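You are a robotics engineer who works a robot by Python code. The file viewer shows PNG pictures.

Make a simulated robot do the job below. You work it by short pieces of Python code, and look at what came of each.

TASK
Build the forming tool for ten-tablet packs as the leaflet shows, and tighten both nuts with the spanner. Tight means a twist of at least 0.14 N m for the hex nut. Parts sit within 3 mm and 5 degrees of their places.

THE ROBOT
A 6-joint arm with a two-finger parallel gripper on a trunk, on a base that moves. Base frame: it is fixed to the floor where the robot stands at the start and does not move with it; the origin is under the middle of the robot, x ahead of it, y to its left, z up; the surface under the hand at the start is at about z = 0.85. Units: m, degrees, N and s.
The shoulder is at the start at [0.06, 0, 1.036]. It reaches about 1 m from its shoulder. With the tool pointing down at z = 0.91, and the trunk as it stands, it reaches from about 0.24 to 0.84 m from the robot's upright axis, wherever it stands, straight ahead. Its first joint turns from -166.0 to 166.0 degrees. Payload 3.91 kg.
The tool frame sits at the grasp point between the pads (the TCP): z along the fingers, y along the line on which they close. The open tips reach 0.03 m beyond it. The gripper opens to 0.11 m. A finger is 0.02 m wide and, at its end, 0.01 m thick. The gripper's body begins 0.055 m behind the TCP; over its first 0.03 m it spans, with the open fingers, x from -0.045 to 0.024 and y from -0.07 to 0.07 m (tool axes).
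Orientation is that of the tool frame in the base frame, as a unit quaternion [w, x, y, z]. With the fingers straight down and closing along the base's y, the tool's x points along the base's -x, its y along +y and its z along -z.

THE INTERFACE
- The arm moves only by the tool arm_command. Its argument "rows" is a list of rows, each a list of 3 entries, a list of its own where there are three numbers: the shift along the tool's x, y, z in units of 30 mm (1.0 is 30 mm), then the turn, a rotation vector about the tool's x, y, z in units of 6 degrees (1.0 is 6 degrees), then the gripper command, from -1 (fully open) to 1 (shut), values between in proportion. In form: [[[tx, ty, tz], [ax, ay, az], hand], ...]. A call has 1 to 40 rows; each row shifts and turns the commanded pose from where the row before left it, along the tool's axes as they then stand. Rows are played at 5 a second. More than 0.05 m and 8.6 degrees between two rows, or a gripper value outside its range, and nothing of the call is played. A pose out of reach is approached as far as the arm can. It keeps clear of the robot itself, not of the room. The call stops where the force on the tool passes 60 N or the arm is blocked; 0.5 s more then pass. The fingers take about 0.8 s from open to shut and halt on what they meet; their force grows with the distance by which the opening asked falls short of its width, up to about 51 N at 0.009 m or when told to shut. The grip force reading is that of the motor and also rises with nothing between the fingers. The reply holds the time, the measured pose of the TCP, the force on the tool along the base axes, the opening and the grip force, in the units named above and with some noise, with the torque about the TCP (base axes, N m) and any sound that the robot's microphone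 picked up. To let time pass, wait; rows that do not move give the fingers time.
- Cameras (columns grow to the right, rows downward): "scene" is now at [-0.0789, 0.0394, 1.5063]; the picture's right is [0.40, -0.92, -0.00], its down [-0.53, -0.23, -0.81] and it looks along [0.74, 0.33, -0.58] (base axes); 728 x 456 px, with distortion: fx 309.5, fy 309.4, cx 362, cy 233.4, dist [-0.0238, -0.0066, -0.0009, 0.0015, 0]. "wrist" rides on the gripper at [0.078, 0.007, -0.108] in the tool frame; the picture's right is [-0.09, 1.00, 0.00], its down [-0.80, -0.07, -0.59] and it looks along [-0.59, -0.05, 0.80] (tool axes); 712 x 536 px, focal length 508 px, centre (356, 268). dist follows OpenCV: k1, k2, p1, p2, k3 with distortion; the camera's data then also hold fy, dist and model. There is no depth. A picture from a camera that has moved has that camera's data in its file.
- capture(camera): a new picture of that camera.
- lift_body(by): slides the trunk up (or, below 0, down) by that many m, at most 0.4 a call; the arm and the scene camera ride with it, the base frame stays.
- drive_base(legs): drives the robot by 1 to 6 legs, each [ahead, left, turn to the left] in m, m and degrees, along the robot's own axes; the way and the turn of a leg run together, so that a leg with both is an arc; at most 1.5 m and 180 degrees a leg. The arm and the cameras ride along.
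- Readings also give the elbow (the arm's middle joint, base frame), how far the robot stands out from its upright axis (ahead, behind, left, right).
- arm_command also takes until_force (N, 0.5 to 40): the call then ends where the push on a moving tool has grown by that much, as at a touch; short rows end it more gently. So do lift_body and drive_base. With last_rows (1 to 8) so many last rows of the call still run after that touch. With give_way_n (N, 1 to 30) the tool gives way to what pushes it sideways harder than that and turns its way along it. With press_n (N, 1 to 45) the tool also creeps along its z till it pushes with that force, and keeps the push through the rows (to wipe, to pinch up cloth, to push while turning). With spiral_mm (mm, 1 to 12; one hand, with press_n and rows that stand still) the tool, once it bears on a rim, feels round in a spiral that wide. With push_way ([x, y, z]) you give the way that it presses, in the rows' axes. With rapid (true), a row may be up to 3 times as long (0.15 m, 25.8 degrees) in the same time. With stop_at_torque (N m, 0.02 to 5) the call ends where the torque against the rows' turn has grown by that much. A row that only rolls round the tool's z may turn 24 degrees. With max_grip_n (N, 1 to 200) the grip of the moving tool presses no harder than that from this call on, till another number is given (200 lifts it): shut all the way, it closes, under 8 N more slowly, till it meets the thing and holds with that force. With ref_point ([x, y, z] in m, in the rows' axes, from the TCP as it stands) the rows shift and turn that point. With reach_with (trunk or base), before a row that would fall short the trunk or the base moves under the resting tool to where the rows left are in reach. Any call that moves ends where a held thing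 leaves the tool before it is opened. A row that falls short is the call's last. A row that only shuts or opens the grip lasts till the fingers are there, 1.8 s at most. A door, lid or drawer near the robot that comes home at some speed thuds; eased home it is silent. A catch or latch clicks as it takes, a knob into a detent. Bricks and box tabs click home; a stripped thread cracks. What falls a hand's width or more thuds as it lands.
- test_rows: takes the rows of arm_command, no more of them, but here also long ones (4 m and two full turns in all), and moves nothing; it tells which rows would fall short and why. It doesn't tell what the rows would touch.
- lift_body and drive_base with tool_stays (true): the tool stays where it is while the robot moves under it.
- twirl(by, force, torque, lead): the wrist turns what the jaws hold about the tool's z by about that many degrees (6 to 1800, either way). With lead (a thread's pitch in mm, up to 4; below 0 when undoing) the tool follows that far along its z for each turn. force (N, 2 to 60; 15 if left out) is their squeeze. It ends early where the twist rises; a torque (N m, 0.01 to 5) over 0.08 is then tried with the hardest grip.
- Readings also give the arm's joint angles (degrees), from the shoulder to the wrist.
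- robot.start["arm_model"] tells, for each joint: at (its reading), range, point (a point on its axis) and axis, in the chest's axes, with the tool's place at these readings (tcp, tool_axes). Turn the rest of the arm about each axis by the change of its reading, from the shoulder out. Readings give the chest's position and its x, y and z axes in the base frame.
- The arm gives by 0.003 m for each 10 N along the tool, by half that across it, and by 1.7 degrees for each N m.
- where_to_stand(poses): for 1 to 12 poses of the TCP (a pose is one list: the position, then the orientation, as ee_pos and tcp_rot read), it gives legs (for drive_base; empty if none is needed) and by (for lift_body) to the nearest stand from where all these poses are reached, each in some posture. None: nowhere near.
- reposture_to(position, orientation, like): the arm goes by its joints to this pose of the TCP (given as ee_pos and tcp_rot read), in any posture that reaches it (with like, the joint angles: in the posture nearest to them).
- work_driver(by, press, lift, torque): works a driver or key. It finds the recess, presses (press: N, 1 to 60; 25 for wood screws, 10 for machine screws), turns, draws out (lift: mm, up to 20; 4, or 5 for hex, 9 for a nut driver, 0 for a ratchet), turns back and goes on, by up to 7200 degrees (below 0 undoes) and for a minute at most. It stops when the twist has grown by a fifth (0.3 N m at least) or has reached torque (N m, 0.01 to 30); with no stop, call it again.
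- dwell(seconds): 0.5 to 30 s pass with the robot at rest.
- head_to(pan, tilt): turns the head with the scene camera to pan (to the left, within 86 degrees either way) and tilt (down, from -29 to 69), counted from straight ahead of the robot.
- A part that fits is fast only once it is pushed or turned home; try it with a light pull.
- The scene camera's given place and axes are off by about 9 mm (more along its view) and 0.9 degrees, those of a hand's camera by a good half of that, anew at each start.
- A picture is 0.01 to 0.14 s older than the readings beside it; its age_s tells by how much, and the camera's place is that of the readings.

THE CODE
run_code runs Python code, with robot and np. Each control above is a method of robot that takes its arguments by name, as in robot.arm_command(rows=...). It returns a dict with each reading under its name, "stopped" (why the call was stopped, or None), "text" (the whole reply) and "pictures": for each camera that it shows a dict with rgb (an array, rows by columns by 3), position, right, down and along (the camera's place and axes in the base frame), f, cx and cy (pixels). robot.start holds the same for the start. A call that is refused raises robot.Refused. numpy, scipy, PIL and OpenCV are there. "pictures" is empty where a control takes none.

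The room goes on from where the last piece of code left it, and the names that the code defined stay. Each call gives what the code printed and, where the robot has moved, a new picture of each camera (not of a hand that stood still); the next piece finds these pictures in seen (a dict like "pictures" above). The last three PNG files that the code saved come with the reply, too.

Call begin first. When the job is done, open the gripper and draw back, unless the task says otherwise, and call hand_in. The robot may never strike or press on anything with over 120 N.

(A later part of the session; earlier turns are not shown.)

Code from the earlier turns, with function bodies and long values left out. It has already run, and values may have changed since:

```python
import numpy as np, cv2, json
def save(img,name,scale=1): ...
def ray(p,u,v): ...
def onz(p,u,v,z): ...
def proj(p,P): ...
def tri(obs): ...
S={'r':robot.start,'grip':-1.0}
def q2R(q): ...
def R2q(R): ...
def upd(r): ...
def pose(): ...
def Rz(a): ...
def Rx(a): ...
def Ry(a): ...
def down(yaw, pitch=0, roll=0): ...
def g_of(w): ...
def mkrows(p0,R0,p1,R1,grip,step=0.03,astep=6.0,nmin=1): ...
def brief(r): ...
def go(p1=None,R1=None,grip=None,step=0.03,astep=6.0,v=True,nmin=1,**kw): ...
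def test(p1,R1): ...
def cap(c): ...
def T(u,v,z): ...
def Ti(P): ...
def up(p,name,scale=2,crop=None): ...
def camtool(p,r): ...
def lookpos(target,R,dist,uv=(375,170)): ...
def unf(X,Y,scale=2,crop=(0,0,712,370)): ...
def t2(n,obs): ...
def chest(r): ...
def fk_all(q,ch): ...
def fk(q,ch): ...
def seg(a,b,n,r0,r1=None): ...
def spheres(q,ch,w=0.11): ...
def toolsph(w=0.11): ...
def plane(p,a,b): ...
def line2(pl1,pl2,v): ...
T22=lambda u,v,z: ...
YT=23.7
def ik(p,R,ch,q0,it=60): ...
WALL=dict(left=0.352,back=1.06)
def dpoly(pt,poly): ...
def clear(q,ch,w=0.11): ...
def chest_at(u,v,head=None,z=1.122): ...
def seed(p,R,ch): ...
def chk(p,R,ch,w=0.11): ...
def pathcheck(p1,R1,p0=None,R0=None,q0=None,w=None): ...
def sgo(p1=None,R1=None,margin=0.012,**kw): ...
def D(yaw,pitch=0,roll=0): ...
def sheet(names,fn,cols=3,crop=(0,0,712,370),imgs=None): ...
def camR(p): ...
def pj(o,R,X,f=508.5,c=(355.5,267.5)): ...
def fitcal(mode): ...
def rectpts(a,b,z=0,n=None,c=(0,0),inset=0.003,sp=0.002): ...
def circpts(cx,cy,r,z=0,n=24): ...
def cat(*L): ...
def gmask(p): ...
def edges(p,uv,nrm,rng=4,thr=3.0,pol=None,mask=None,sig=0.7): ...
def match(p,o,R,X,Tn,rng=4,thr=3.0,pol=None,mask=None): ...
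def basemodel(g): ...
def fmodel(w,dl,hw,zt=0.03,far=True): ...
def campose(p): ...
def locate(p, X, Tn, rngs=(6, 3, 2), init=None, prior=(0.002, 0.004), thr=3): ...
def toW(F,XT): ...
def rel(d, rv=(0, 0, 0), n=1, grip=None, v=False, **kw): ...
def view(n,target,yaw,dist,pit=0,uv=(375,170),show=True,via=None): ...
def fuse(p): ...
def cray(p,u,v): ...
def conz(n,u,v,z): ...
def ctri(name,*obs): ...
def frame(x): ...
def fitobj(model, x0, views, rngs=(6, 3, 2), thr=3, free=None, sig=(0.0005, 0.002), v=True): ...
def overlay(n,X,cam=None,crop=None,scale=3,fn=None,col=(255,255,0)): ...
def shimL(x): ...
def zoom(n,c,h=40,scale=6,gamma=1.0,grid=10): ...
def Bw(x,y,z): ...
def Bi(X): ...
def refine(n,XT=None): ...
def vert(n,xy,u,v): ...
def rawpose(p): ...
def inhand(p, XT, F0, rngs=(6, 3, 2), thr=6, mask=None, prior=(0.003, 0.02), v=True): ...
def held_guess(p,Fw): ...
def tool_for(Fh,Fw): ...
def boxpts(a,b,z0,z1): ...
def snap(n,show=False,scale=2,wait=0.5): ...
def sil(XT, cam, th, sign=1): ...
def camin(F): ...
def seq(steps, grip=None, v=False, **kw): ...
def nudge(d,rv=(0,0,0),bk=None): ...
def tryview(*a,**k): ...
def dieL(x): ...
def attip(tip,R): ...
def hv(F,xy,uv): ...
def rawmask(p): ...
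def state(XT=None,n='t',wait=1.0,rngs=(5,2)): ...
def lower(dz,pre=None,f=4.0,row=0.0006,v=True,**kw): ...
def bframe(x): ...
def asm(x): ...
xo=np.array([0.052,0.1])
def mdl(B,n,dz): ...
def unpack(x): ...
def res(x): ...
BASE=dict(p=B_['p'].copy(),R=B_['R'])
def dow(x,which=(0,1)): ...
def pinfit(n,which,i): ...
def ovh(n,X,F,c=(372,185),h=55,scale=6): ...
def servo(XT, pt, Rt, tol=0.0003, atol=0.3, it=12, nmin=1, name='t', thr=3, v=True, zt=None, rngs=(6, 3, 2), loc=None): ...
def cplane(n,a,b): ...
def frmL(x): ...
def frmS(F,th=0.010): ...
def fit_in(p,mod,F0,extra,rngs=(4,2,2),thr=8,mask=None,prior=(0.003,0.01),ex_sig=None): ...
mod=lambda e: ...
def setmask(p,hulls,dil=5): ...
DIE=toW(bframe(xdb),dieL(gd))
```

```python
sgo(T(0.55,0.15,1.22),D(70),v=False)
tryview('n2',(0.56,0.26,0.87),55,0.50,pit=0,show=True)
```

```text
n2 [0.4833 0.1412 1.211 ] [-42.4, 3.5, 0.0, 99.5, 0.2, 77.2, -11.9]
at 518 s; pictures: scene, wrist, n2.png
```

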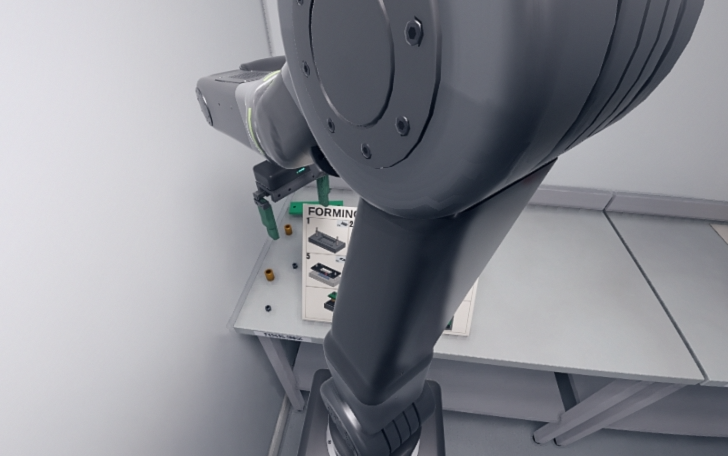

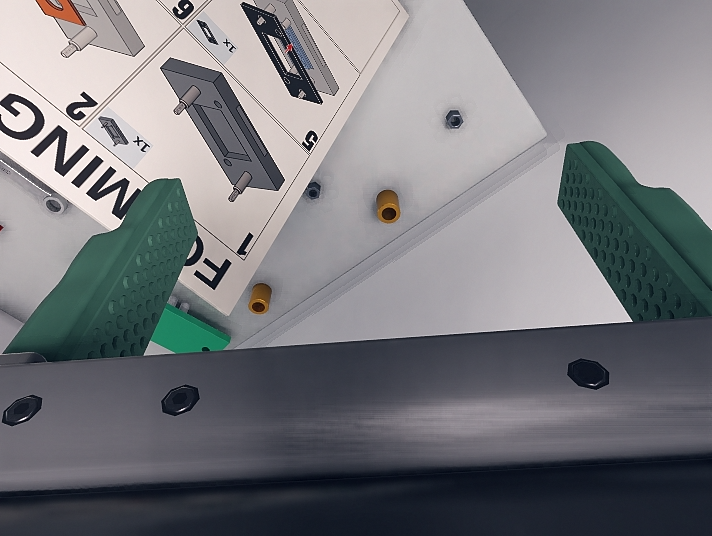

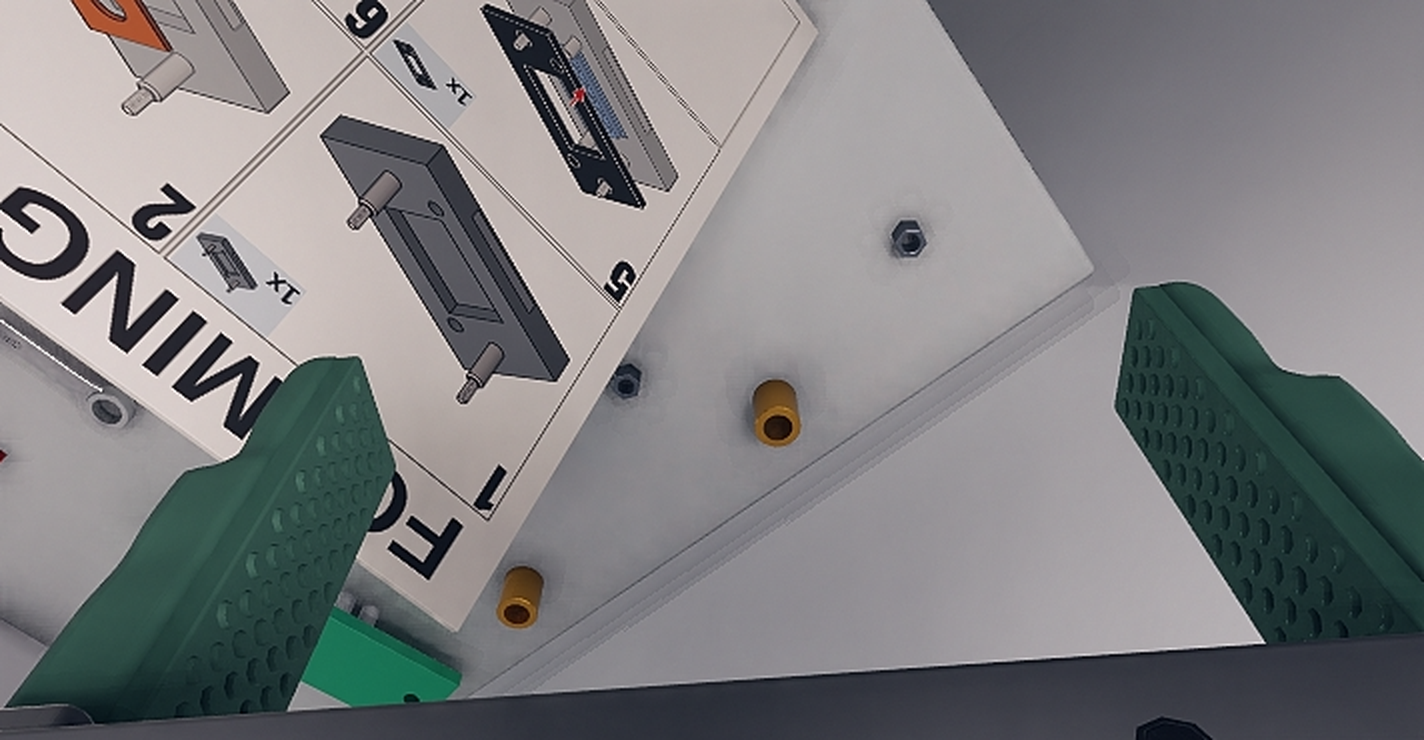

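```python
SL1=ctri('sleeve1',('n0',345,191),('n1',344.5,199.5),('n2',388.5,213))
SL2=ctri('sleeve2',('n1',150,120),('n2',258.5,306),('b0',312,250),('b2',256,212))
N1=ctri('nut1',('n0',437.5,242),('n1',446,204),('n2',454.5,121))
N2=ctri('nut2',('n0',386,79),('n1',322.5,118),('n2',313,192),('b0',573,109))
ctri('leaf TL',('n1',389,208),('n2',228,316));ctri('leaf BL',('n1',521,121),('n2',409,16));ctri('table corner',('n0',390,297),('n1',455,269),('n2',547,135));ctri('foot corner',('n1',329,38),('b2',565,48))
print(conz('n2',240,345,0.85),conz('n1',0,91,0.85),conz('n0',130,0,0.85))
print('gusset',conz('k3',160,66,0.853),conz('k0',540,239,0.853))
```

```text
sleeve1 [0.5793 0.301  0.8801] [(-1.2, 1.3), (0.2, -0.9), (-0.2, -0.3)]
sleeve2 [0.7668 0.3011 0.8789] [(1.3, -0.1), (-0.2, -0.3), (-0.0, 0.6), (-1.8, 0.7)]
nut1 [0.4787 0.2728 0.8605] [(-1.1, 1.4), (-0.2, -0.5), (-0.6, -1.0)]
nut2 [0.628  0.2416 0.8611] [(-0.8, 1.0), (0.4, -0.9), (-0.5, -0.5), (-0.5, 1.8)]
leaf TL [0.6082 0.1773 1.1156] [(-0.1, 0.3), (-0.2, -0.2)]
leaf BL [0.4579 0.173  0.8566] [(-1.9, 3.5), (-2.6, -3.6)]
table corner [0.4197 0.3474 0.8481] [(-1.5, 1.4), (0.2, -0.5), (-0.8, -1.1)]
foot corner [0.6484 0.1788 0.8477] [(0.8, -0.9), (-1.8, 1.7)]
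[0.8549 0.3459 0.85  ] [0.9038 0.3462 0.85  ] [0.7378 0.3433 0.85  ]
gusset [0.64   0.0941 0.853 ] [0.6407 0.0939 0.853 ]
at 518 s; pictures: none, as the robot has not moved
```

```python
SLAB=np.array([[0.450,0.853],[0.606,1.119],[0.612,1.116],[0.457,0.850]])
GUS=np.array([[0.452,0.85],[0.585,1.08],[0.643,0.85]])
WALL['left']=0.345
def clear(q,ch,w=0.11):
    s=spheres(q,ch,w);X=s[:,:3]@Rz(YT);r=s[:,3]
    def pr(poly,v0,v1): return np.hypot(dpoly(X[:,[0,2]],poly),np.maximum(0,np.maximum(v0-X[:,1],X[:,1]-v1)))-r
    dl=np.minimum(pr(SLAB,-0.247,0.179),np.minimum(pr(GUS,0.09,0.098),pr(GUS,-0.17,-0.155)))
    dw=WALL['left']-X[:,1]-r;db=WALL['back']-X[:,0]-r
    m=(r>0.012)&(X[:,0]>0.38);dt=(X[m,2]-r[m]-0.85).min() if m.any() else 1
    return dict(leaf=(round(dl.min(),3),int(s[dl.argmin(),4])),left=(round(dw.min(),3),int(s[dw.argmin(),4])),back=round(db.min(),3),table=round(dt,3))
def search(A,w,ext=0.008,yaws=range(-180,180,10),pits=range(-55,60,5),ch=None,top=8):
    ch=ch or chest(S['r']);out=[]
    for pit in pits:
        for yaw in yaws:
            R=D(yaw,pit);p=attip(A+R[:,2]*ext,R)
            W=Ti(p-R[:,2]*0.205)
            if W[1]>0.30: continue
            q,e=ik(p,R,ch,seed(p,R,ch),it=25)
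            if e>1e-3 or abs(q[6])>168: continue
            c=clear(q,ch,w);out.append((min(c['leaf'][0],c['left'][0],c['table']-0.02),yaw,pit,np.round(q).tolist(),c['leaf'],c['left'],c['table']))
    out.sort(key=lambda o:-(min(o[0],0.04)-abs(o[2])*0.0002))
    for o in out[:top]: print('  ',round(float(o[0]),3),*o[1:4],float(o[4][0]),o[4][1],float(o[5][0]),o[5][1],float(o[6]))
    return out
import time;t0=time.time()
print('sl1');o1=search(T(SL1[0],SL1[1],0.870),0.036,yaws=range(-180,180,15),pits=range(-50,55,10));print(time.time()-t0)
print('sl2');o2=search(T(SL2[0],SL2[1],0.870),0.036,yaws=range(45,150,15),pits=range(-40,0,5))
```

```text
sl1
   0.014 135 -40 [-30.0, 60.0, 0.0, 77.0, 44.0, 63.0, -133.0] 0.014 3 0.014 5 0.046
   0.014 -45 40 [-30.0, 60.0, 0.0, 77.0, 44.0, 63.0, 47.0] 0.014 3 0.016 5 0.056
   0.01 -45 30 [-34.0, 57.0, 0.0, 80.0, 37.0, 55.0, 55.0] 0.035 4 0.01 5 0.069
   0.009 120 -30 [-33.0, 55.0, 0.0, 85.0, 43.0, 47.0, -118.0] 0.009 4 0.018 5 0.071
   0.009 -60 30 [-33.0, 55.0, 0.0, 85.0, 43.0, 47.0, 62.0] 0.009 4 0.011 5 0.069
   0.011 -30 50 [-29.0, 67.0, 0.0, 67.0, 42.0, 81.0, 39.0] 0.014 3 0.011 5 0.041
   0.003 120 -20 [-38.0, 53.0, 0.0, 87.0, 31.0, 41.0, -105.0] 0.014 4 0.003 5 0.088
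   0.005 -120 30 [-38.0, 50.0, 0.0, 99.0, 73.0, 11.0, 89.0] 0.005 4 0.018 5 0.069
0.919501781463623
sl2
   0.034 90 -25 [-27.0, 63.0, 0.0, 63.0, 31.0, 46.0, -83.0] 0.048 3 0.034 5 0.084
   0.034 90 -30 [-25.0, 63.0, 0.0, 64.0, 39.0, 46.0, -90.0] 0.045 3 0.034 5 0.071
   0.034 90 -35 [-23.0, 64.0, 0.0, 64.0, 46.0, 47.0, -97.0] 0.045 3 0.034 5 0.059
   0.028 75 -35 [-25.0, 61.0, 0.0, 70.0, 49.0, 35.0, -87.0] 0.034 3 0.028 5 0.059
   0.028 105 -35 [-23.0, 66.0, 0.0, 57.0, 42.0, 59.0, -105.0] 0.045 3 0.028 5 0.059
   0.027 75 -30 [-27.0, 61.0, 0.0, 69.0, 39.0, 35.0, -77.0] 0.037 3 0.027 5 0.071
   0.027 105 -30 [-24.0, 66.0, 0.0, 58.0, 36.0, 57.0, -100.0] 0.045 3 0.027 5 0.071
   0.025 75 -25 [-29.0, 61.0, 0.0, 68.0, 30.0, 37.0, -68.0] 0.043 3 0.025 5 0.084
at 518 s; pictures: none, as the robot has not moved
```

```python
print('n1');o3=search(T(N1[0],N1[1],0.858),0.026,ext=0.0,yaws=range(-180,180,15),pits=range(-40,45,10))
print('n2');o4=search(T(N2[0],N2[1],0.858),0.026,ext=0.0,yaws=range(-180,180,15),pits=range(-40,45,10))
```

```text
n1
   0.022 75 -10 [-54.0, 47.0, 0.0, 110.0, 14.0, 14.0, -33.0] 0.033 5 0.022 4 0.089
   0.019 90 -10 [-53.0, 47.0, 0.0, 108.0, 19.0, 18.0, -55.0] 0.023 5 0.019 4 0.089
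   0.018 60 -10 [-56.0, 47.0, 0.0, 112.0, 3.0, 11.0, -6.0] 0.024 5 0.018 5 0.089
   0.019 -150 20 [-41.0, 48.0, 0.0, 122.0, -158.0, 11.0, -10.0] 0.022 5 0.019 5 0.076
   0.014 -75 20 [-44.0, 47.0, 0.0, 105.0, 46.0, 24.0, 77.0] 0.014 5 0.016 5 0.076
   0.013 75 -20 [-48.0, 46.0, 0.0, 109.0, 54.0, 11.0, -79.0] 0.013 5 0.047 4 0.083
   0.011 -150 10 [-55.0, 48.0, 0.0, 121.0, -58.0, 5.0, -97.0] 0.024 5 0.011 5 0.086
   0.012 90 -20 [-45.0, 47.0, 0.0, 107.0, 51.0, 18.0, -92.0] 0.012 5 0.049 4 0.083
n2
   0.031 165 -30 [-29.0, 63.0, 0.0, 69.0, 22.0, 72.0, -146.0] 0.031 3 0.031 4 0.066
   0.031 -15 30 [-29.0, 63.0, 0.0, 69.0, 22.0, 72.0, 34.0] 0.031 3 0.031 4 0.064
   0.027 150 -20 [-31.0, 58.0, 0.0, 78.0, 21.0, 56.0, -132.0] 0.027 3 0.041 4 0.083
   0.027 -30 20 [-31.0, 58.0, 0.0, 78.0, 21.0, 56.0, 48.0] 0.027 3 0.041 4 0.076
   0.024 150 -10 [-35.0, 55.0, 0.0, 84.0, 13.0, 46.0, -123.0] 0.029 4 0.024 4 0.089
   0.024 -30 10 [-35.0, 55.0, 0.0, 84.0, 13.0, 46.0, 56.0] 0.029 4 0.024 4 0.086
   0.024 0 -20 [-39.0, 52.0, 0.0, 110.0, -81.0, 13.0, 119.0] 0.024 4 0.029 5 0.083
   0.023 165 -20 [-32.0, 59.0, 0.0, 76.0, 17.0, 60.0, -142.0] 0.037 3 0.023 4 0.083
at 518 s; pictures: none, as the robot has not moved
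```

```python
A=T(SL1[0],SL1[1],0.871)
print('here');o=search(A,0.032,yaws=list(range(110,150,5))+list(range(-70,-30,5)),pits=list(range(-44,-24,2))+list(range(24,46,2)),top=4)
for u,v,z in [(0.15,0.02,1.12),(0.05,-0.03,1.114),(0.0,-0.03,1.0),(0.0,-0.2,1.114),(-0.1,-0.1,1.05),(0.12,-0.25,1.114)]:
    print(u,v,z);o=search(A,0.032,yaws=range(-180,180,15),pits=range(-60,65,10),ch=chest_at(u,v,z=z),top=3)
```

```text
here
   0.019 -50 34 [-32.0, 57.0, 0.0, 81.0, 42.0, 55.0, 54.0] 0.022 3 0.019 5 0.065
   0.018 -45 34 [-32.0, 58.0, 0.0, 79.0, 40.0, 58.0, 52.0] 0.027 3 0.018 5 0.065
   0.018 -45 36 [-31.0, 59.0, 0.0, 79.0, 42.0, 60.0, 50.0] 0.022 3 0.018 5 0.063
   0.018 -45 38 [-31.0, 59.0, 0.0, 78.0, 43.0, 61.0, 49.0] 0.019 3 0.018 5 0.06
0.15 0.02 1.12
   0.018 -45 40 [-26.0, 60.0, 0.0, 81.0, 43.0, 63.0, 43.0] 0.023 3 0.018 5 0.057
   0.014 135 -40 [-26.0, 60.0, 0.0, 81.0, 43.0, 63.0, -137.0] 0.023 3 0.014 5 0.047
   0.01 -45 30 [-30.0, 56.0, 0.0, 84.0, 37.0, 54.0, 49.0] 0.034 4 0.01 5 0.07
0.05 -0.03 1.114
   0.015 -135 30 [-40.0, 54.0, 0.0, 91.0, 26.0, 6.0, 149.0] 0.024 5 0.015 5 0.07
   0.01 -45 30 [-30.0, 64.0, 0.0, 63.0, 32.0, 66.0, 58.0] 0.032 3 0.01 5 0.07
   0.008 120 -30 [-29.0, 61.0, 0.0, 68.0, 37.0, 57.0, -113.0] 0.008 4 0.018 5 0.072
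0.0 -0.03 1.0
   0.017 -135 40 [-35.0, 43.0, 0.0, 88.0, 35.0, 11.0, 138.0] 0.017 4 0.018 5 0.057
   0.015 -135 30 [-37.0, 44.0, 0.0, 85.0, 11.0, 21.0, 163.0] 0.024 5 0.015 5 0.07
   0.01 -45 30 [-28.0, 58.0, 0.0, 52.0, 29.0, 81.0, 65.0] 0.029 3 0.01 5 0.07
0.0 -0.2 1.114
   0.01 -45 30 [-39.0, 78.0, 0.0, 29.0, 31.0, 78.0, 77.0] 0.013 3 0.01 5 0.07
   0.009 120 -30 [-39.0, 74.0, 0.0, 38.0, 33.0, 66.0, -94.0] 0.009 4 0.018 5 0.072
   0.009 -60 30 [-39.0, 74.0, 0.0, 38.0, 33.0, 66.0, 86.0] 0.009 4 0.011 5 0.07
-0.1 -0.1 1.05
   0.017 -135 40 [-36.0, 59.0, 0.0, 66.0, 22.0, 16.0, 152.0] 0.017 4 0.018 5 0.057
   0.015 -135 30 [-37.0, 60.0, 0.0, 61.0, 9.0, 29.0, 165.0] 0.024 5 0.015 5 0.07
   0.01 -45 30 [-29.0, 80.0, 0.0, 14.0, 29.0, 94.0, 74.0] 0.021 3 0.01 5 0.07
0.12 -0.25 1.114
   0.015 -135 30 [-60.0, 62.0, 0.0, 82.0, -47.0, 10.0, -120.0] 0.024 5 0.015 5 0.07
   0.008 120 -30 [-49.0, 67.0, 0.0, 54.0, 36.0, 54.0, -91.0] 0.008 3 0.018 5 0.072
   0.008 -60 30 [-49.0, 67.0, 0.0, 54.0, 36.0, 54.0, 89.0] 0.008 3 0.011 5 0.07
at 518 s; pictures: none, as the robot has not moved
```

```python
sgo(T(0.60,0.13,1.23),D(90),v=False)
sgo(T(0.76,0.13,1.20),D(90),v=False)
sgo(T(0.77,0.17,1.02),D(90,-15),v=False,grip=g_of(0.044))
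Rg=D(90,-25)
A=T(SL2[0],SL2[1],0.870)
print(pathcheck(attip(A-Rg[:,2]*0.04,Rg),Rg))
sgo(attip(A-Rg[:,2]*0.04,Rg),Rg)
p=snap('v0')
def slv(x): return toW(dict(p=T(*x[:3]),R=np.eye(3)),cat(circpts(0,0,x[3],-0.0005,n=40),circpts(0,0,x[4],0,n=32)))
X=slv([SL2[0],SL2[1],0.880,0.011,0.0075])[0]
c=pj(*campose(p),T(SL2[0],SL2[1],0.87))[0]
sheet(None,'o.png',2,imgs=[zoom('v0',c,60,6,0.8),overlay('v0',X,crop=(int(c[0]-60),int(c[1]-60),int(c[0]-60)+120,int(c[1]-60)+120),scale=6),zoom('m0',(622,192),60,6,0.8),zoom('b0',(312,235),60,6,0.8)])
```

```text
{'leaf': (0.072, 3), 'left': (0.054, 5), 'back': 0.203, 'err': 0.0, 'q': array([-25.449 ,  57.6265,   0.    ,  65.8065,  30.1663,  49.0501, -82.367 ])}
t 525.5 pos [0.5935, 0.5564, 0.9349] q [-0.116, 0.818, -0.534, -0.181] F [0.2, -0.9, -0.6] M [0.0, -0.01, 0.02] open 0.0445 gf 0.0 stop None
at 526 s; pictures: scene, wrist, o.png
```

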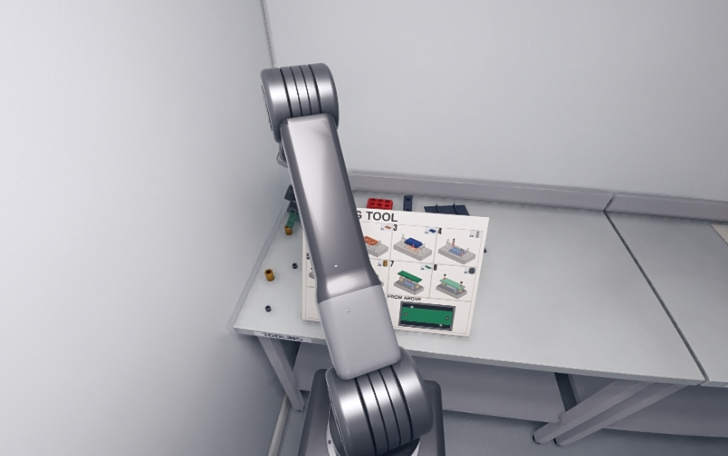

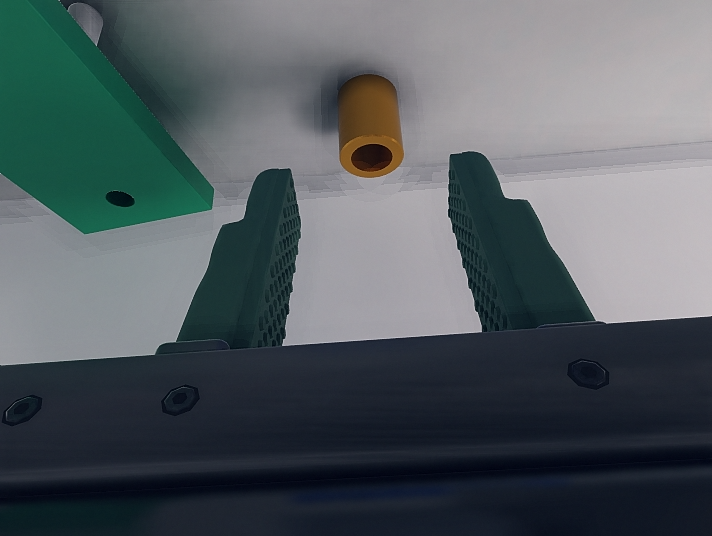

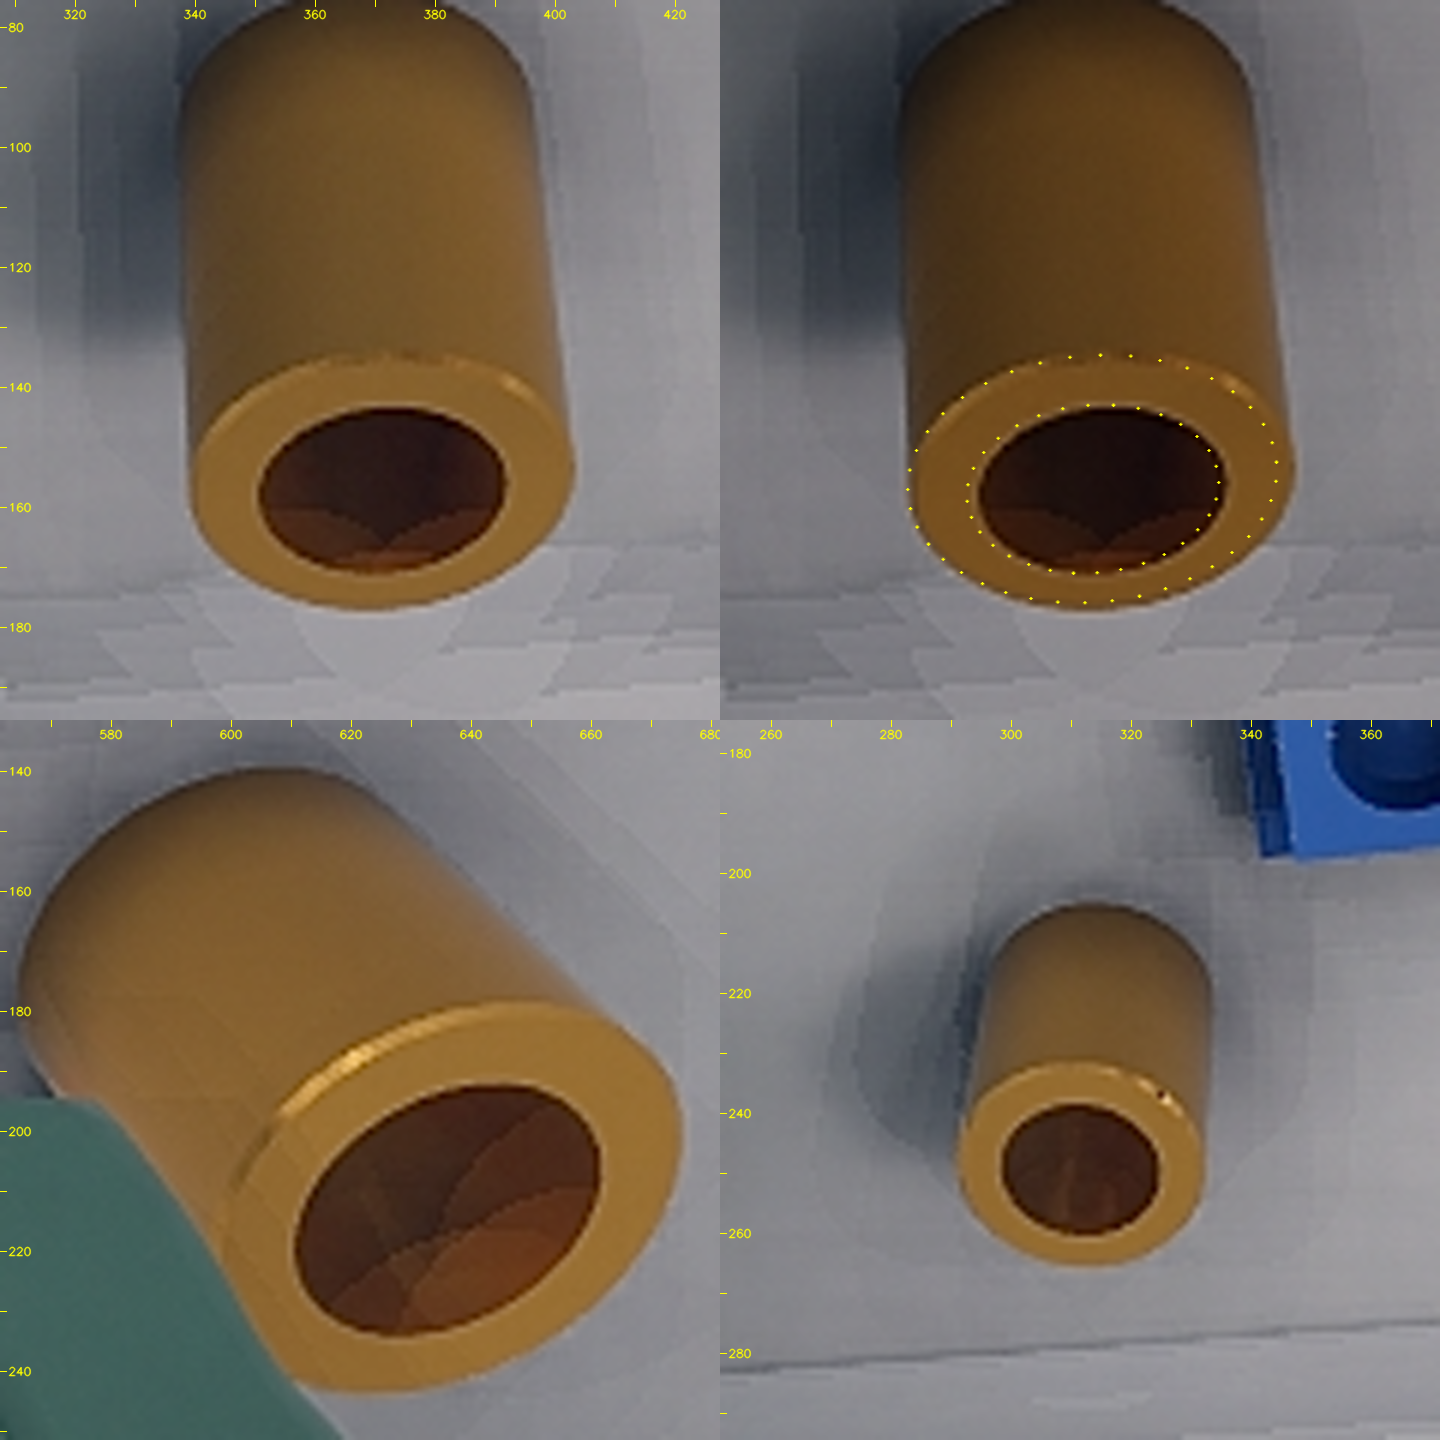

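```python
def slvL(ro,ri,h,cam=None,far=True):
    L=[circpts(0,0,ri,0,n=36)]
    if cam is None: return cat(*L,circpts(0,0,ro,-0.0006,n=40))
    a0=np.arctan2(cam[1],cam[0]);d=np.hypot(cam[0],cam[1]);be=np.arccos(min(1,ro/d))
    def arc(r,z,a1,a2,n):
        a=np.linspace(a1,a2,n);return np.c_[r*np.cos(a),r*np.sin(a),np.full(n,z)],np.c_[-np.sin(a),np.cos(a),np.zeros(n)]
    L.append(arc(ro,-0.0006,a0+be,a0+2*np.pi-be,24))
    if be>0.3:
        L.append(arc(ro,-h+0.0006,a0-be,a0+be,20))
        for s in (-1,1):
            zs=np.linspace(-0.002,-h+0.002,14);L.append((np.c_[np.full(14,ro*np.cos(a0+s*be)),np.full(14,ro*np.sin(a0+s*be)),zs],np.tile([0,0,1.],(14,1))))
    return cat(*L)
xv=fitobj(lambda x:toW(dict(p=T(*x[:3]),R=np.eye(3)),slvL(x[3],x[4],0.03)),[SL2[0],SL2[1],0.880,0.0115,0.0074],['v0','m0','b0','b2'],thr=5,rngs=(4,2,2));print(xv*1000)
def slvW(x,p): 
    F=dict(p=T(*x[:3]),R=np.eye(3));return toW(F,slvL(xv[3],xv[4],0.030,campose(p)[0]-F['p']))
loc=lambda p:locate(p,*slvW(xv,p),thr=5,rngs=(6,3,2),prior=(0.002,0.001))
A=T(xv[0],xv[1],xv[2]-0.011)
p=servo(None,attip(A-Rg[:,2]*0.02,Rg),Rg,tol=0.0008,atol=0.45,loc=loc)
overlay('t',slvW(xv,p)[0],fn='o.png',scale=5)
```

```text
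fit [0.7669 0.2987 0.8817 0.0114 0.0073] med 0.079 n [72, 55, 76, 74] shift mm [[0.8, 0.0, -0.3], [-0.6, -0.9, -0.2], [0.4, 0.2, 0.1], [-0.5, 0.3, 0.5]]
[766.9446 298.6747 881.6661  11.3628   7.2508]
  err mm [ -0.68   7.45 -19.19] deg [ 0.06 -0.11 -0.06] med 0.09 n 105
  err mm [ 0.14 -0.51 -0.14] deg [ 0.1  -0.14 -0.03] med 0.12 n 95
at 528 s; pictures: scene, wrist, o.png
```

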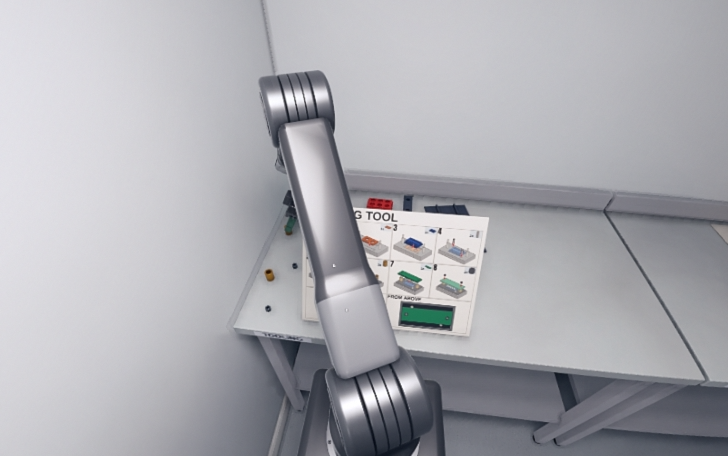

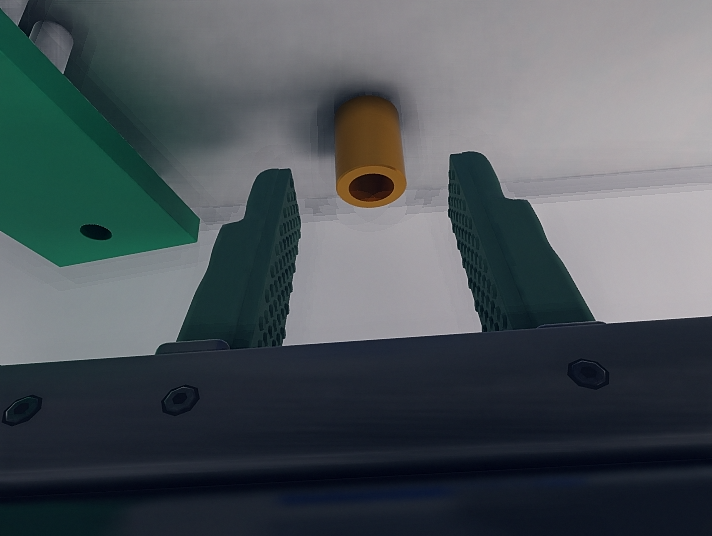

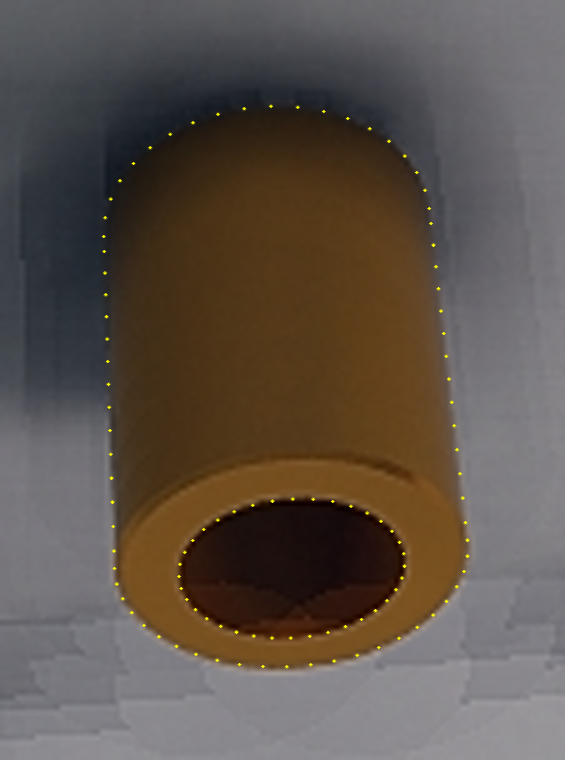

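```python
xv=fitobj(lambda x:toW(dict(p=T(*x[:3]),R=np.eye(3)),slvL(x[3],x[4],0.03)),[xv[0],xv[1]+0.001,0.880,0.0115,0.00735],['v0','t','m0','b0','b2'],thr=5,rngs=(4,2,2),free=[0,1,3,4]);print(xv*1000)
A=T(xv[0],xv[1],0.870)
print(pathcheck(attip(A+Rg[:,2]*0.007,Rg),Rg))
p=servo(None,attip(A+Rg[:,2]*0.007,Rg),Rg,tol=0.0007,atol=0.45,loc=loc)
pre=p
r=rel([0,0,0],grip=1,max_grip_n=30,n=1,v=True)
p=snap('g0');brief(S['r'])
rel(T(0,-0.004,0.025),n=5,v=True)
p=snap('g1',wait=1.0);print(S['r']['mean force'])
F0=held_guess(pre,dict(p=T(xv[0],xv[1],0.880),R=Rz(YT+90)));print(F0['p']*1000);F0['p'][1]=0
cm=camin(F0)
FH,_=fit_in(p,lambda e:slvL(xv[3],xv[4],0.03,cm),F0,np.zeros(0),thr=5,prior=(0.0005,0.01))
save(ovh('g1',slvL(xv[3],xv[4],0.03,cm)[0],FH,h=80,scale=5),'o.png')
```

```text
fit [0.767  0.3001 0.88   0.0115 0.0073] med 0.086 n [72, 62, 55, 76, 74] shift mm [[0.9, -0.0, -0.7], [-0.0, 0.3, -0.7], [-1.5, -0.7, -0.5], [0.2, 0.1, 0.3], [-0.1, 0.0, 0.4]]
[767.0324 300.0608 880.      11.4791   7.3213]
{'leaf': (0.048, 3), 'left': (0.035, 5), 'back': 0.204, 'err': 0.0, 'q': array([-27.1698,  62.4875,   0.    ,  63.6769,  31.3368,  45.9727, -82.6312])}
  err mm [  0.16  11.9  -24.41] deg [ 0.1  -0.14 -0.03] med 0.13 n 96
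  err mm [ 1.61 -0.53  0.83] deg [ 0.15 -0.12  0.01] med 0.15 n 91
  err mm [ 0.09 -0.55 -0.55] deg [ 0.09 -0.09 -0.  ] med 0.15 n 92
t 531.7 pos [0.587, 0.5753, 0.8914] q [-0.115, 0.818, -0.534, -0.183] F [-0.1, -1.0, 0.8] M [0.0, -0.02, 0.0] open 0.0217 gf 29.3 stop None
t 532.2 pos [0.5869, 0.5753, 0.8914] q [-0.115, 0.818, -0.534, -0.183] F [-0.1, 0.3, 0.4] M [0.03, -0.03, 0.04] open 0.0216 gf 28.9 stop None
t 533.7 pos [0.5885, 0.57, 0.9163] q [-0.115, 0.818, -0.534, -0.183] F [0.4, 0.4, -0.4] M [0.0, -0.02, 0.01] open 0.0216 gf 29.1 stop None
[0.19, -0.16, -0.77]
[-3.5203 -0.1034 14.2286]
in hand [-2.93  0.05 13.28] rot [ 0.2  -0.13 -0.08] extra [] med 0.11 n 73
at 535 s; pictures: scene, wrist, o.png
```

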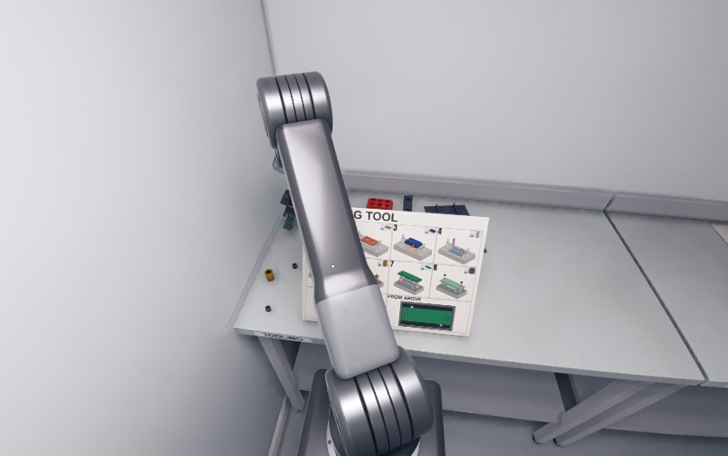

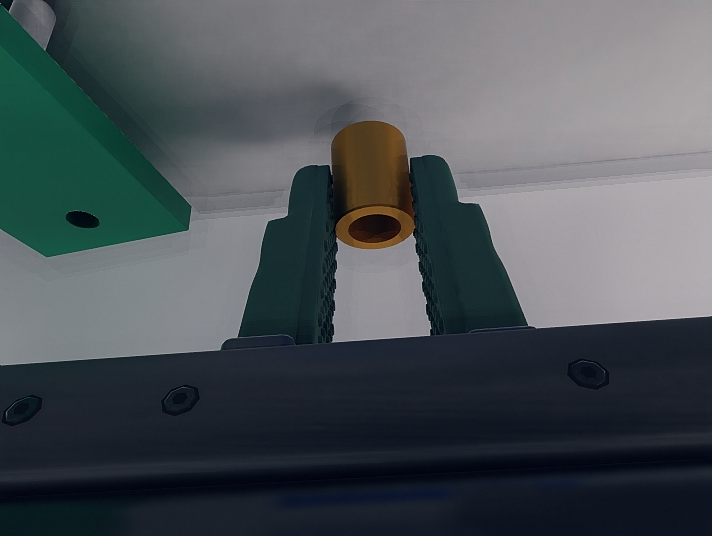

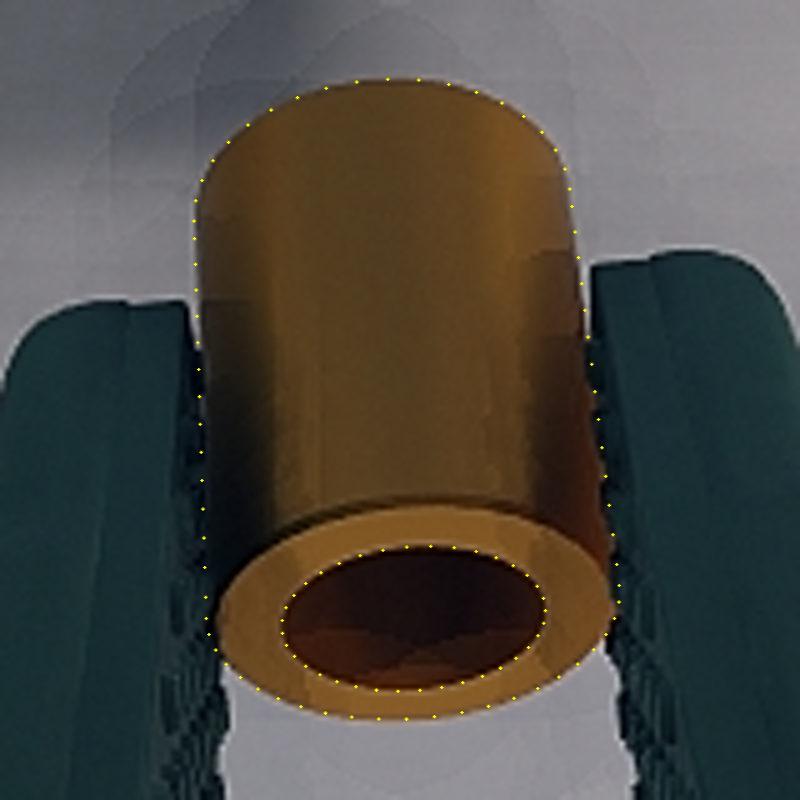

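```python
HELD=[boxpts(0.0118,0.0118,-0.03,0)@FH['R'].T+FH['p']]
AS2=cat(DIE,toW(BASE,cat(rectpts(*xo,sp=0.004),circpts(0.031,0.0568,0.006,0.0228,n=20),circpts(-0.031,-0.0568,0.006,0.0228,n=20))))
print(refine('k3',AS2))
p0_,_=pose();sgo(p0_+T(0,-0.03,0.09),v=False)
Rp=Rz(YT+90)
pt,Rt=tool_for(FH,dict(p=Bw(0,0.076,0.125),R=Rp));sgo(pt,Rt,v=False)
pt,Rt=tool_for(FH,dict(p=Bw(0,0.076,0.096),R=Rp))
p=servo(AS2,pt,Rt,tol=0.0008,zt=0.0015,atol=0.35,nmin=1,rngs=(6,3,2))
POST=toW(BASE,cat(circpts(0,0.076,0.007,0.036,n=24),circpts(0,0.076,0.003,0.060,n=16),circpts(0,0.076,0.007,0.01,n=24)))
overlay('t',np.vstack([AS2[0],POST[0]]),crop=(150,0,600,330),scale=3,fn='o.png')
```

```text
(array([ 0.0009, -0.0003, -0.0001,  0.0002,  0.0003,  0.0014]), np.float64(0.0970793918770673), np.int64(336))
Traceback (most recent call last):
  File "code82", line 9, in <module>
    p=servo(AS2,pt,Rt,tol=0.0008,zt=0.0015,atol=0.35,nmin=1,rngs=(6,3,2))
  File "code58", line 8, in servo
    if k<25: raise Exception(f'target not seen, {k} edge points')
             ^^^^^^^^^^^^^^^^^^^^^^^^^^^^^^^^^^^^^^^^^^^^^^^^^^^^
Exception: target not seen, 24 edge points
at 539 s; pictures: scene, wrist
```

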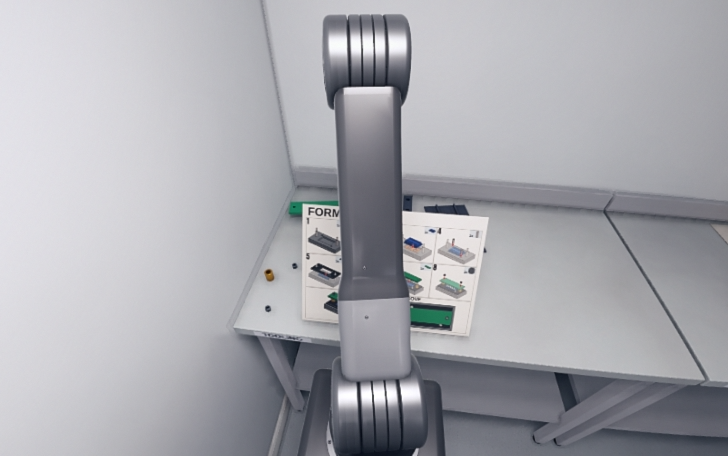

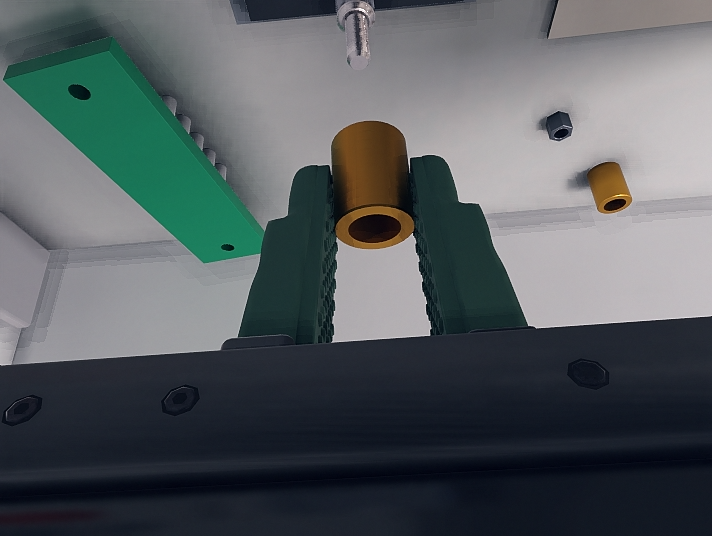

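```python
pt,Rt=tool_for(FH,dict(p=Bw(0,-0.076,0.125),R=Rp));sgo(pt,Rt,v=False)
pt,Rt=tool_for(FH,dict(p=Bw(0,-0.076,0.096),R=Rp))
p=servo(AS2,pt,Rt,tol=0.0008,zt=0.0015,atol=0.35,nmin=1,rngs=(6,3,2))
POST=toW(BASE,cat(*[cat(circpts(0,y,0.007,0.036,n=24),circpts(0,y,0.003,0.060,n=16),circpts(0,y,0.007,0.01,n=24)) for y in (-0.076,0.076)]))
overlay('t',np.vstack([AS2[0],POST[0]]),crop=(150,0,600,330),scale=3,fn='o.png')
```

```text
err mm [ -1.78  -1.07 -26.57] deg [ 0.16 -0.14 -0.46] med 0.11 n 166
  err mm [-0.73  1.05 -0.05] deg [0.11 0.21 0.02] med 0.13 n 117
  err mm [ 0.44  0.45 -0.2 ] deg [0.11 0.25 0.02] med 0.13 n 113
at 543 s; pictures: scene, wrist, o.png
```

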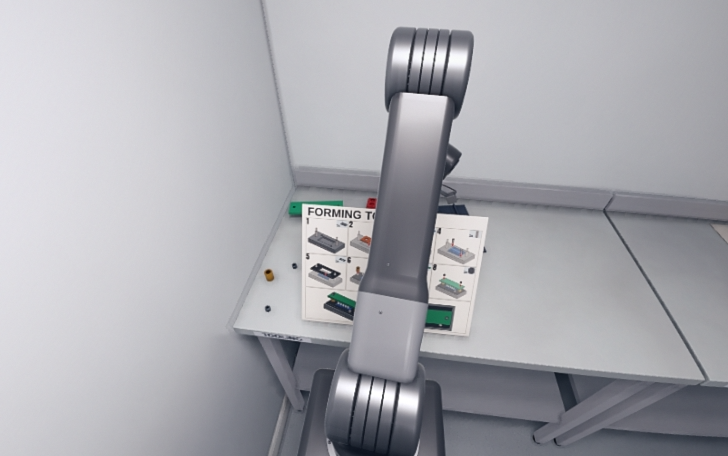

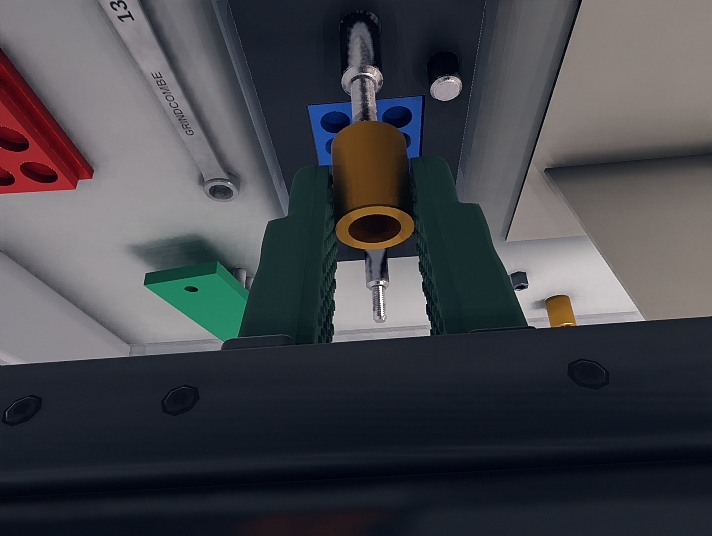

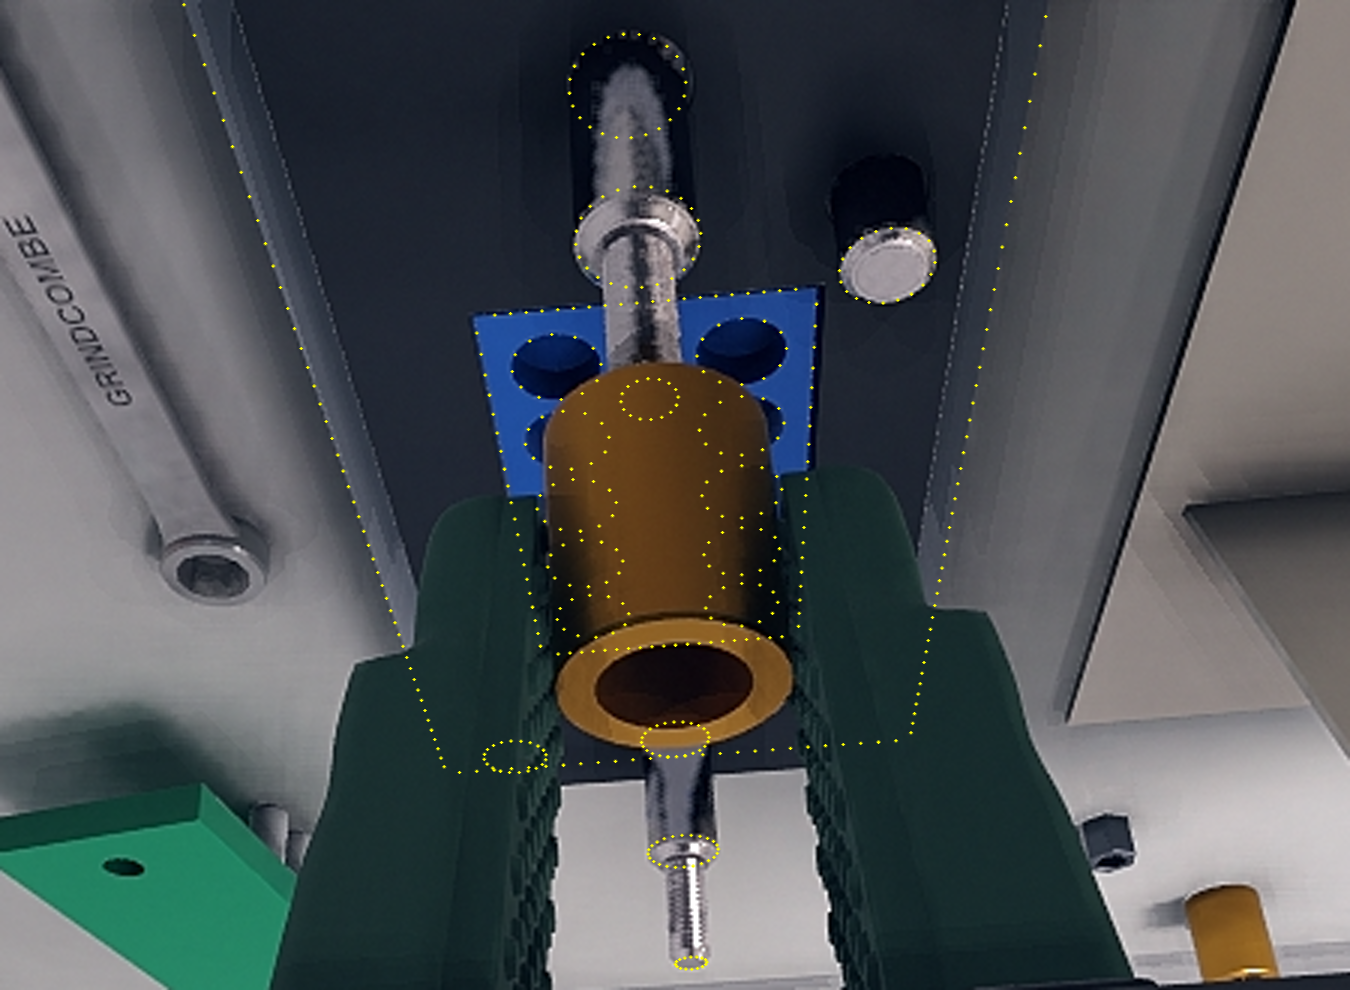

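```python
p=servo(AS2,pt,Rt,tol=0.0006,zt=0.0015,atol=0.35,nmin=4,rngs=(5,2))
r=lower(0.025,f=4,row=0.0015);e=state(AS2)
if not r['stopped']:
    r=lower(0.02,f=6,row=0.0006);e=state(AS2)
```

```text
err mm [ 0.38  0.48 -0.18] deg [0.12 0.21 0.01] med 0.13 n 114
  err mm [-0.42  0.52 -1.29] deg [0.19 0.29 0.06] med 0.13 n 113
  err mm [-0.34 -0.19 -1.39] deg [0.18 0.28 0.05] med 0.13 n 116
  err mm [-0.37 -0.18 -1.34] deg [0.17 0.27 0.04] med 0.13 n 116
t 550.7 pos [0.7068, 0.2525, 0.9631] q [-0.118, 0.818, -0.534, -0.179] F [0.2, -0.9, -0.5] M [0.01, -0.02, 0.02] open 0.0216 gf 29.7 stop None
part at mm [ -0.03 -76.04  71.35] tilt [-0.14  0.03] yaw 90.71 F [ 0.1 -0.  -0.6] med 0.08 76
t 558.9 pos [0.7059, 0.2508, 0.9453] q [-0.118, 0.818, -0.534, -0.179] F [0.7, -0.3, -0.9] M [0.01, -0.03, -0.02] open 0.0216 gf 28.7 stop None
part at mm [ -0.09 -76.2   54.07] tilt [-0.22  0.07] yaw 90.69 F [ 0.2  0.1 -0.8] med 0.1 119
at 560 s; pictures: scene, wrist
```

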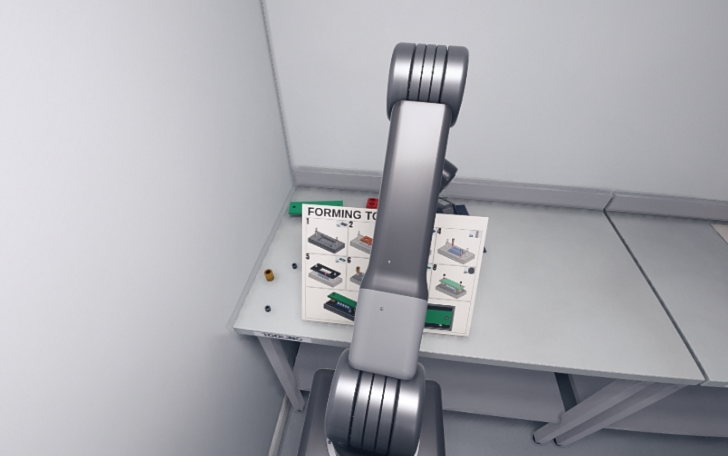

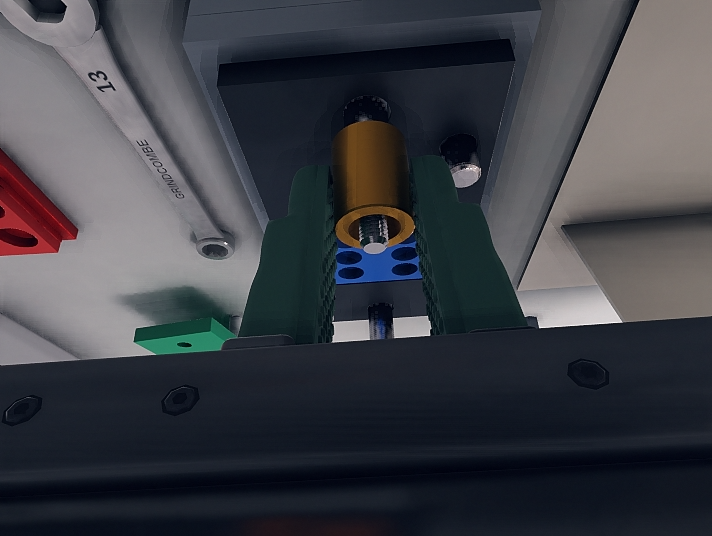

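```python
r=lower(0.018,f=6,row=0.0006);e=state(AS2)
if r['stopped'] and e[2]<0.043:
    r=rel([0,0,0],grip=g_of(0.028),v=True,max_grip_n=200);HELD=[]
    rel([0,0,0.075],n=5,v=True)
    snap('t')
```

```text
t 566.0 pos [0.7061, 0.2522, 0.931] q [-0.119, 0.817, -0.534, -0.181] F [-0.1, 0.7, -1.0] M [0.05, 0.04, -0.01] open 0.0216 gf 28.6 stop stopped in row 28: the force on the tool changed by as much as was asked; the commanded pose now lies on the row's line, as far along as the tool got
part at mm [ -0.31 -76.75  40.52] tilt [-0.38 -0.04] yaw 90.65 F [ 1.4  3.3 -1.1] med 0.1 132
t 568.7 pos [0.705, 0.2509, 0.9307] q [-0.118, 0.817, -0.534, -0.179] F [1.0, -1.3, 0.2] M [-0.01, -0.01, -0.01] open 0.0277 gf 0.1 stop None
t 570.1 pos [0.7074, 0.2548, 1.006] q [-0.118, 0.817, -0.534, -0.179] F [-0.8, -0.7, -0.1] M [0.03, 0.01, -0.02] open 0.0277 gf 0.0 stop None
at 571 s; pictures: scene, wrist
```

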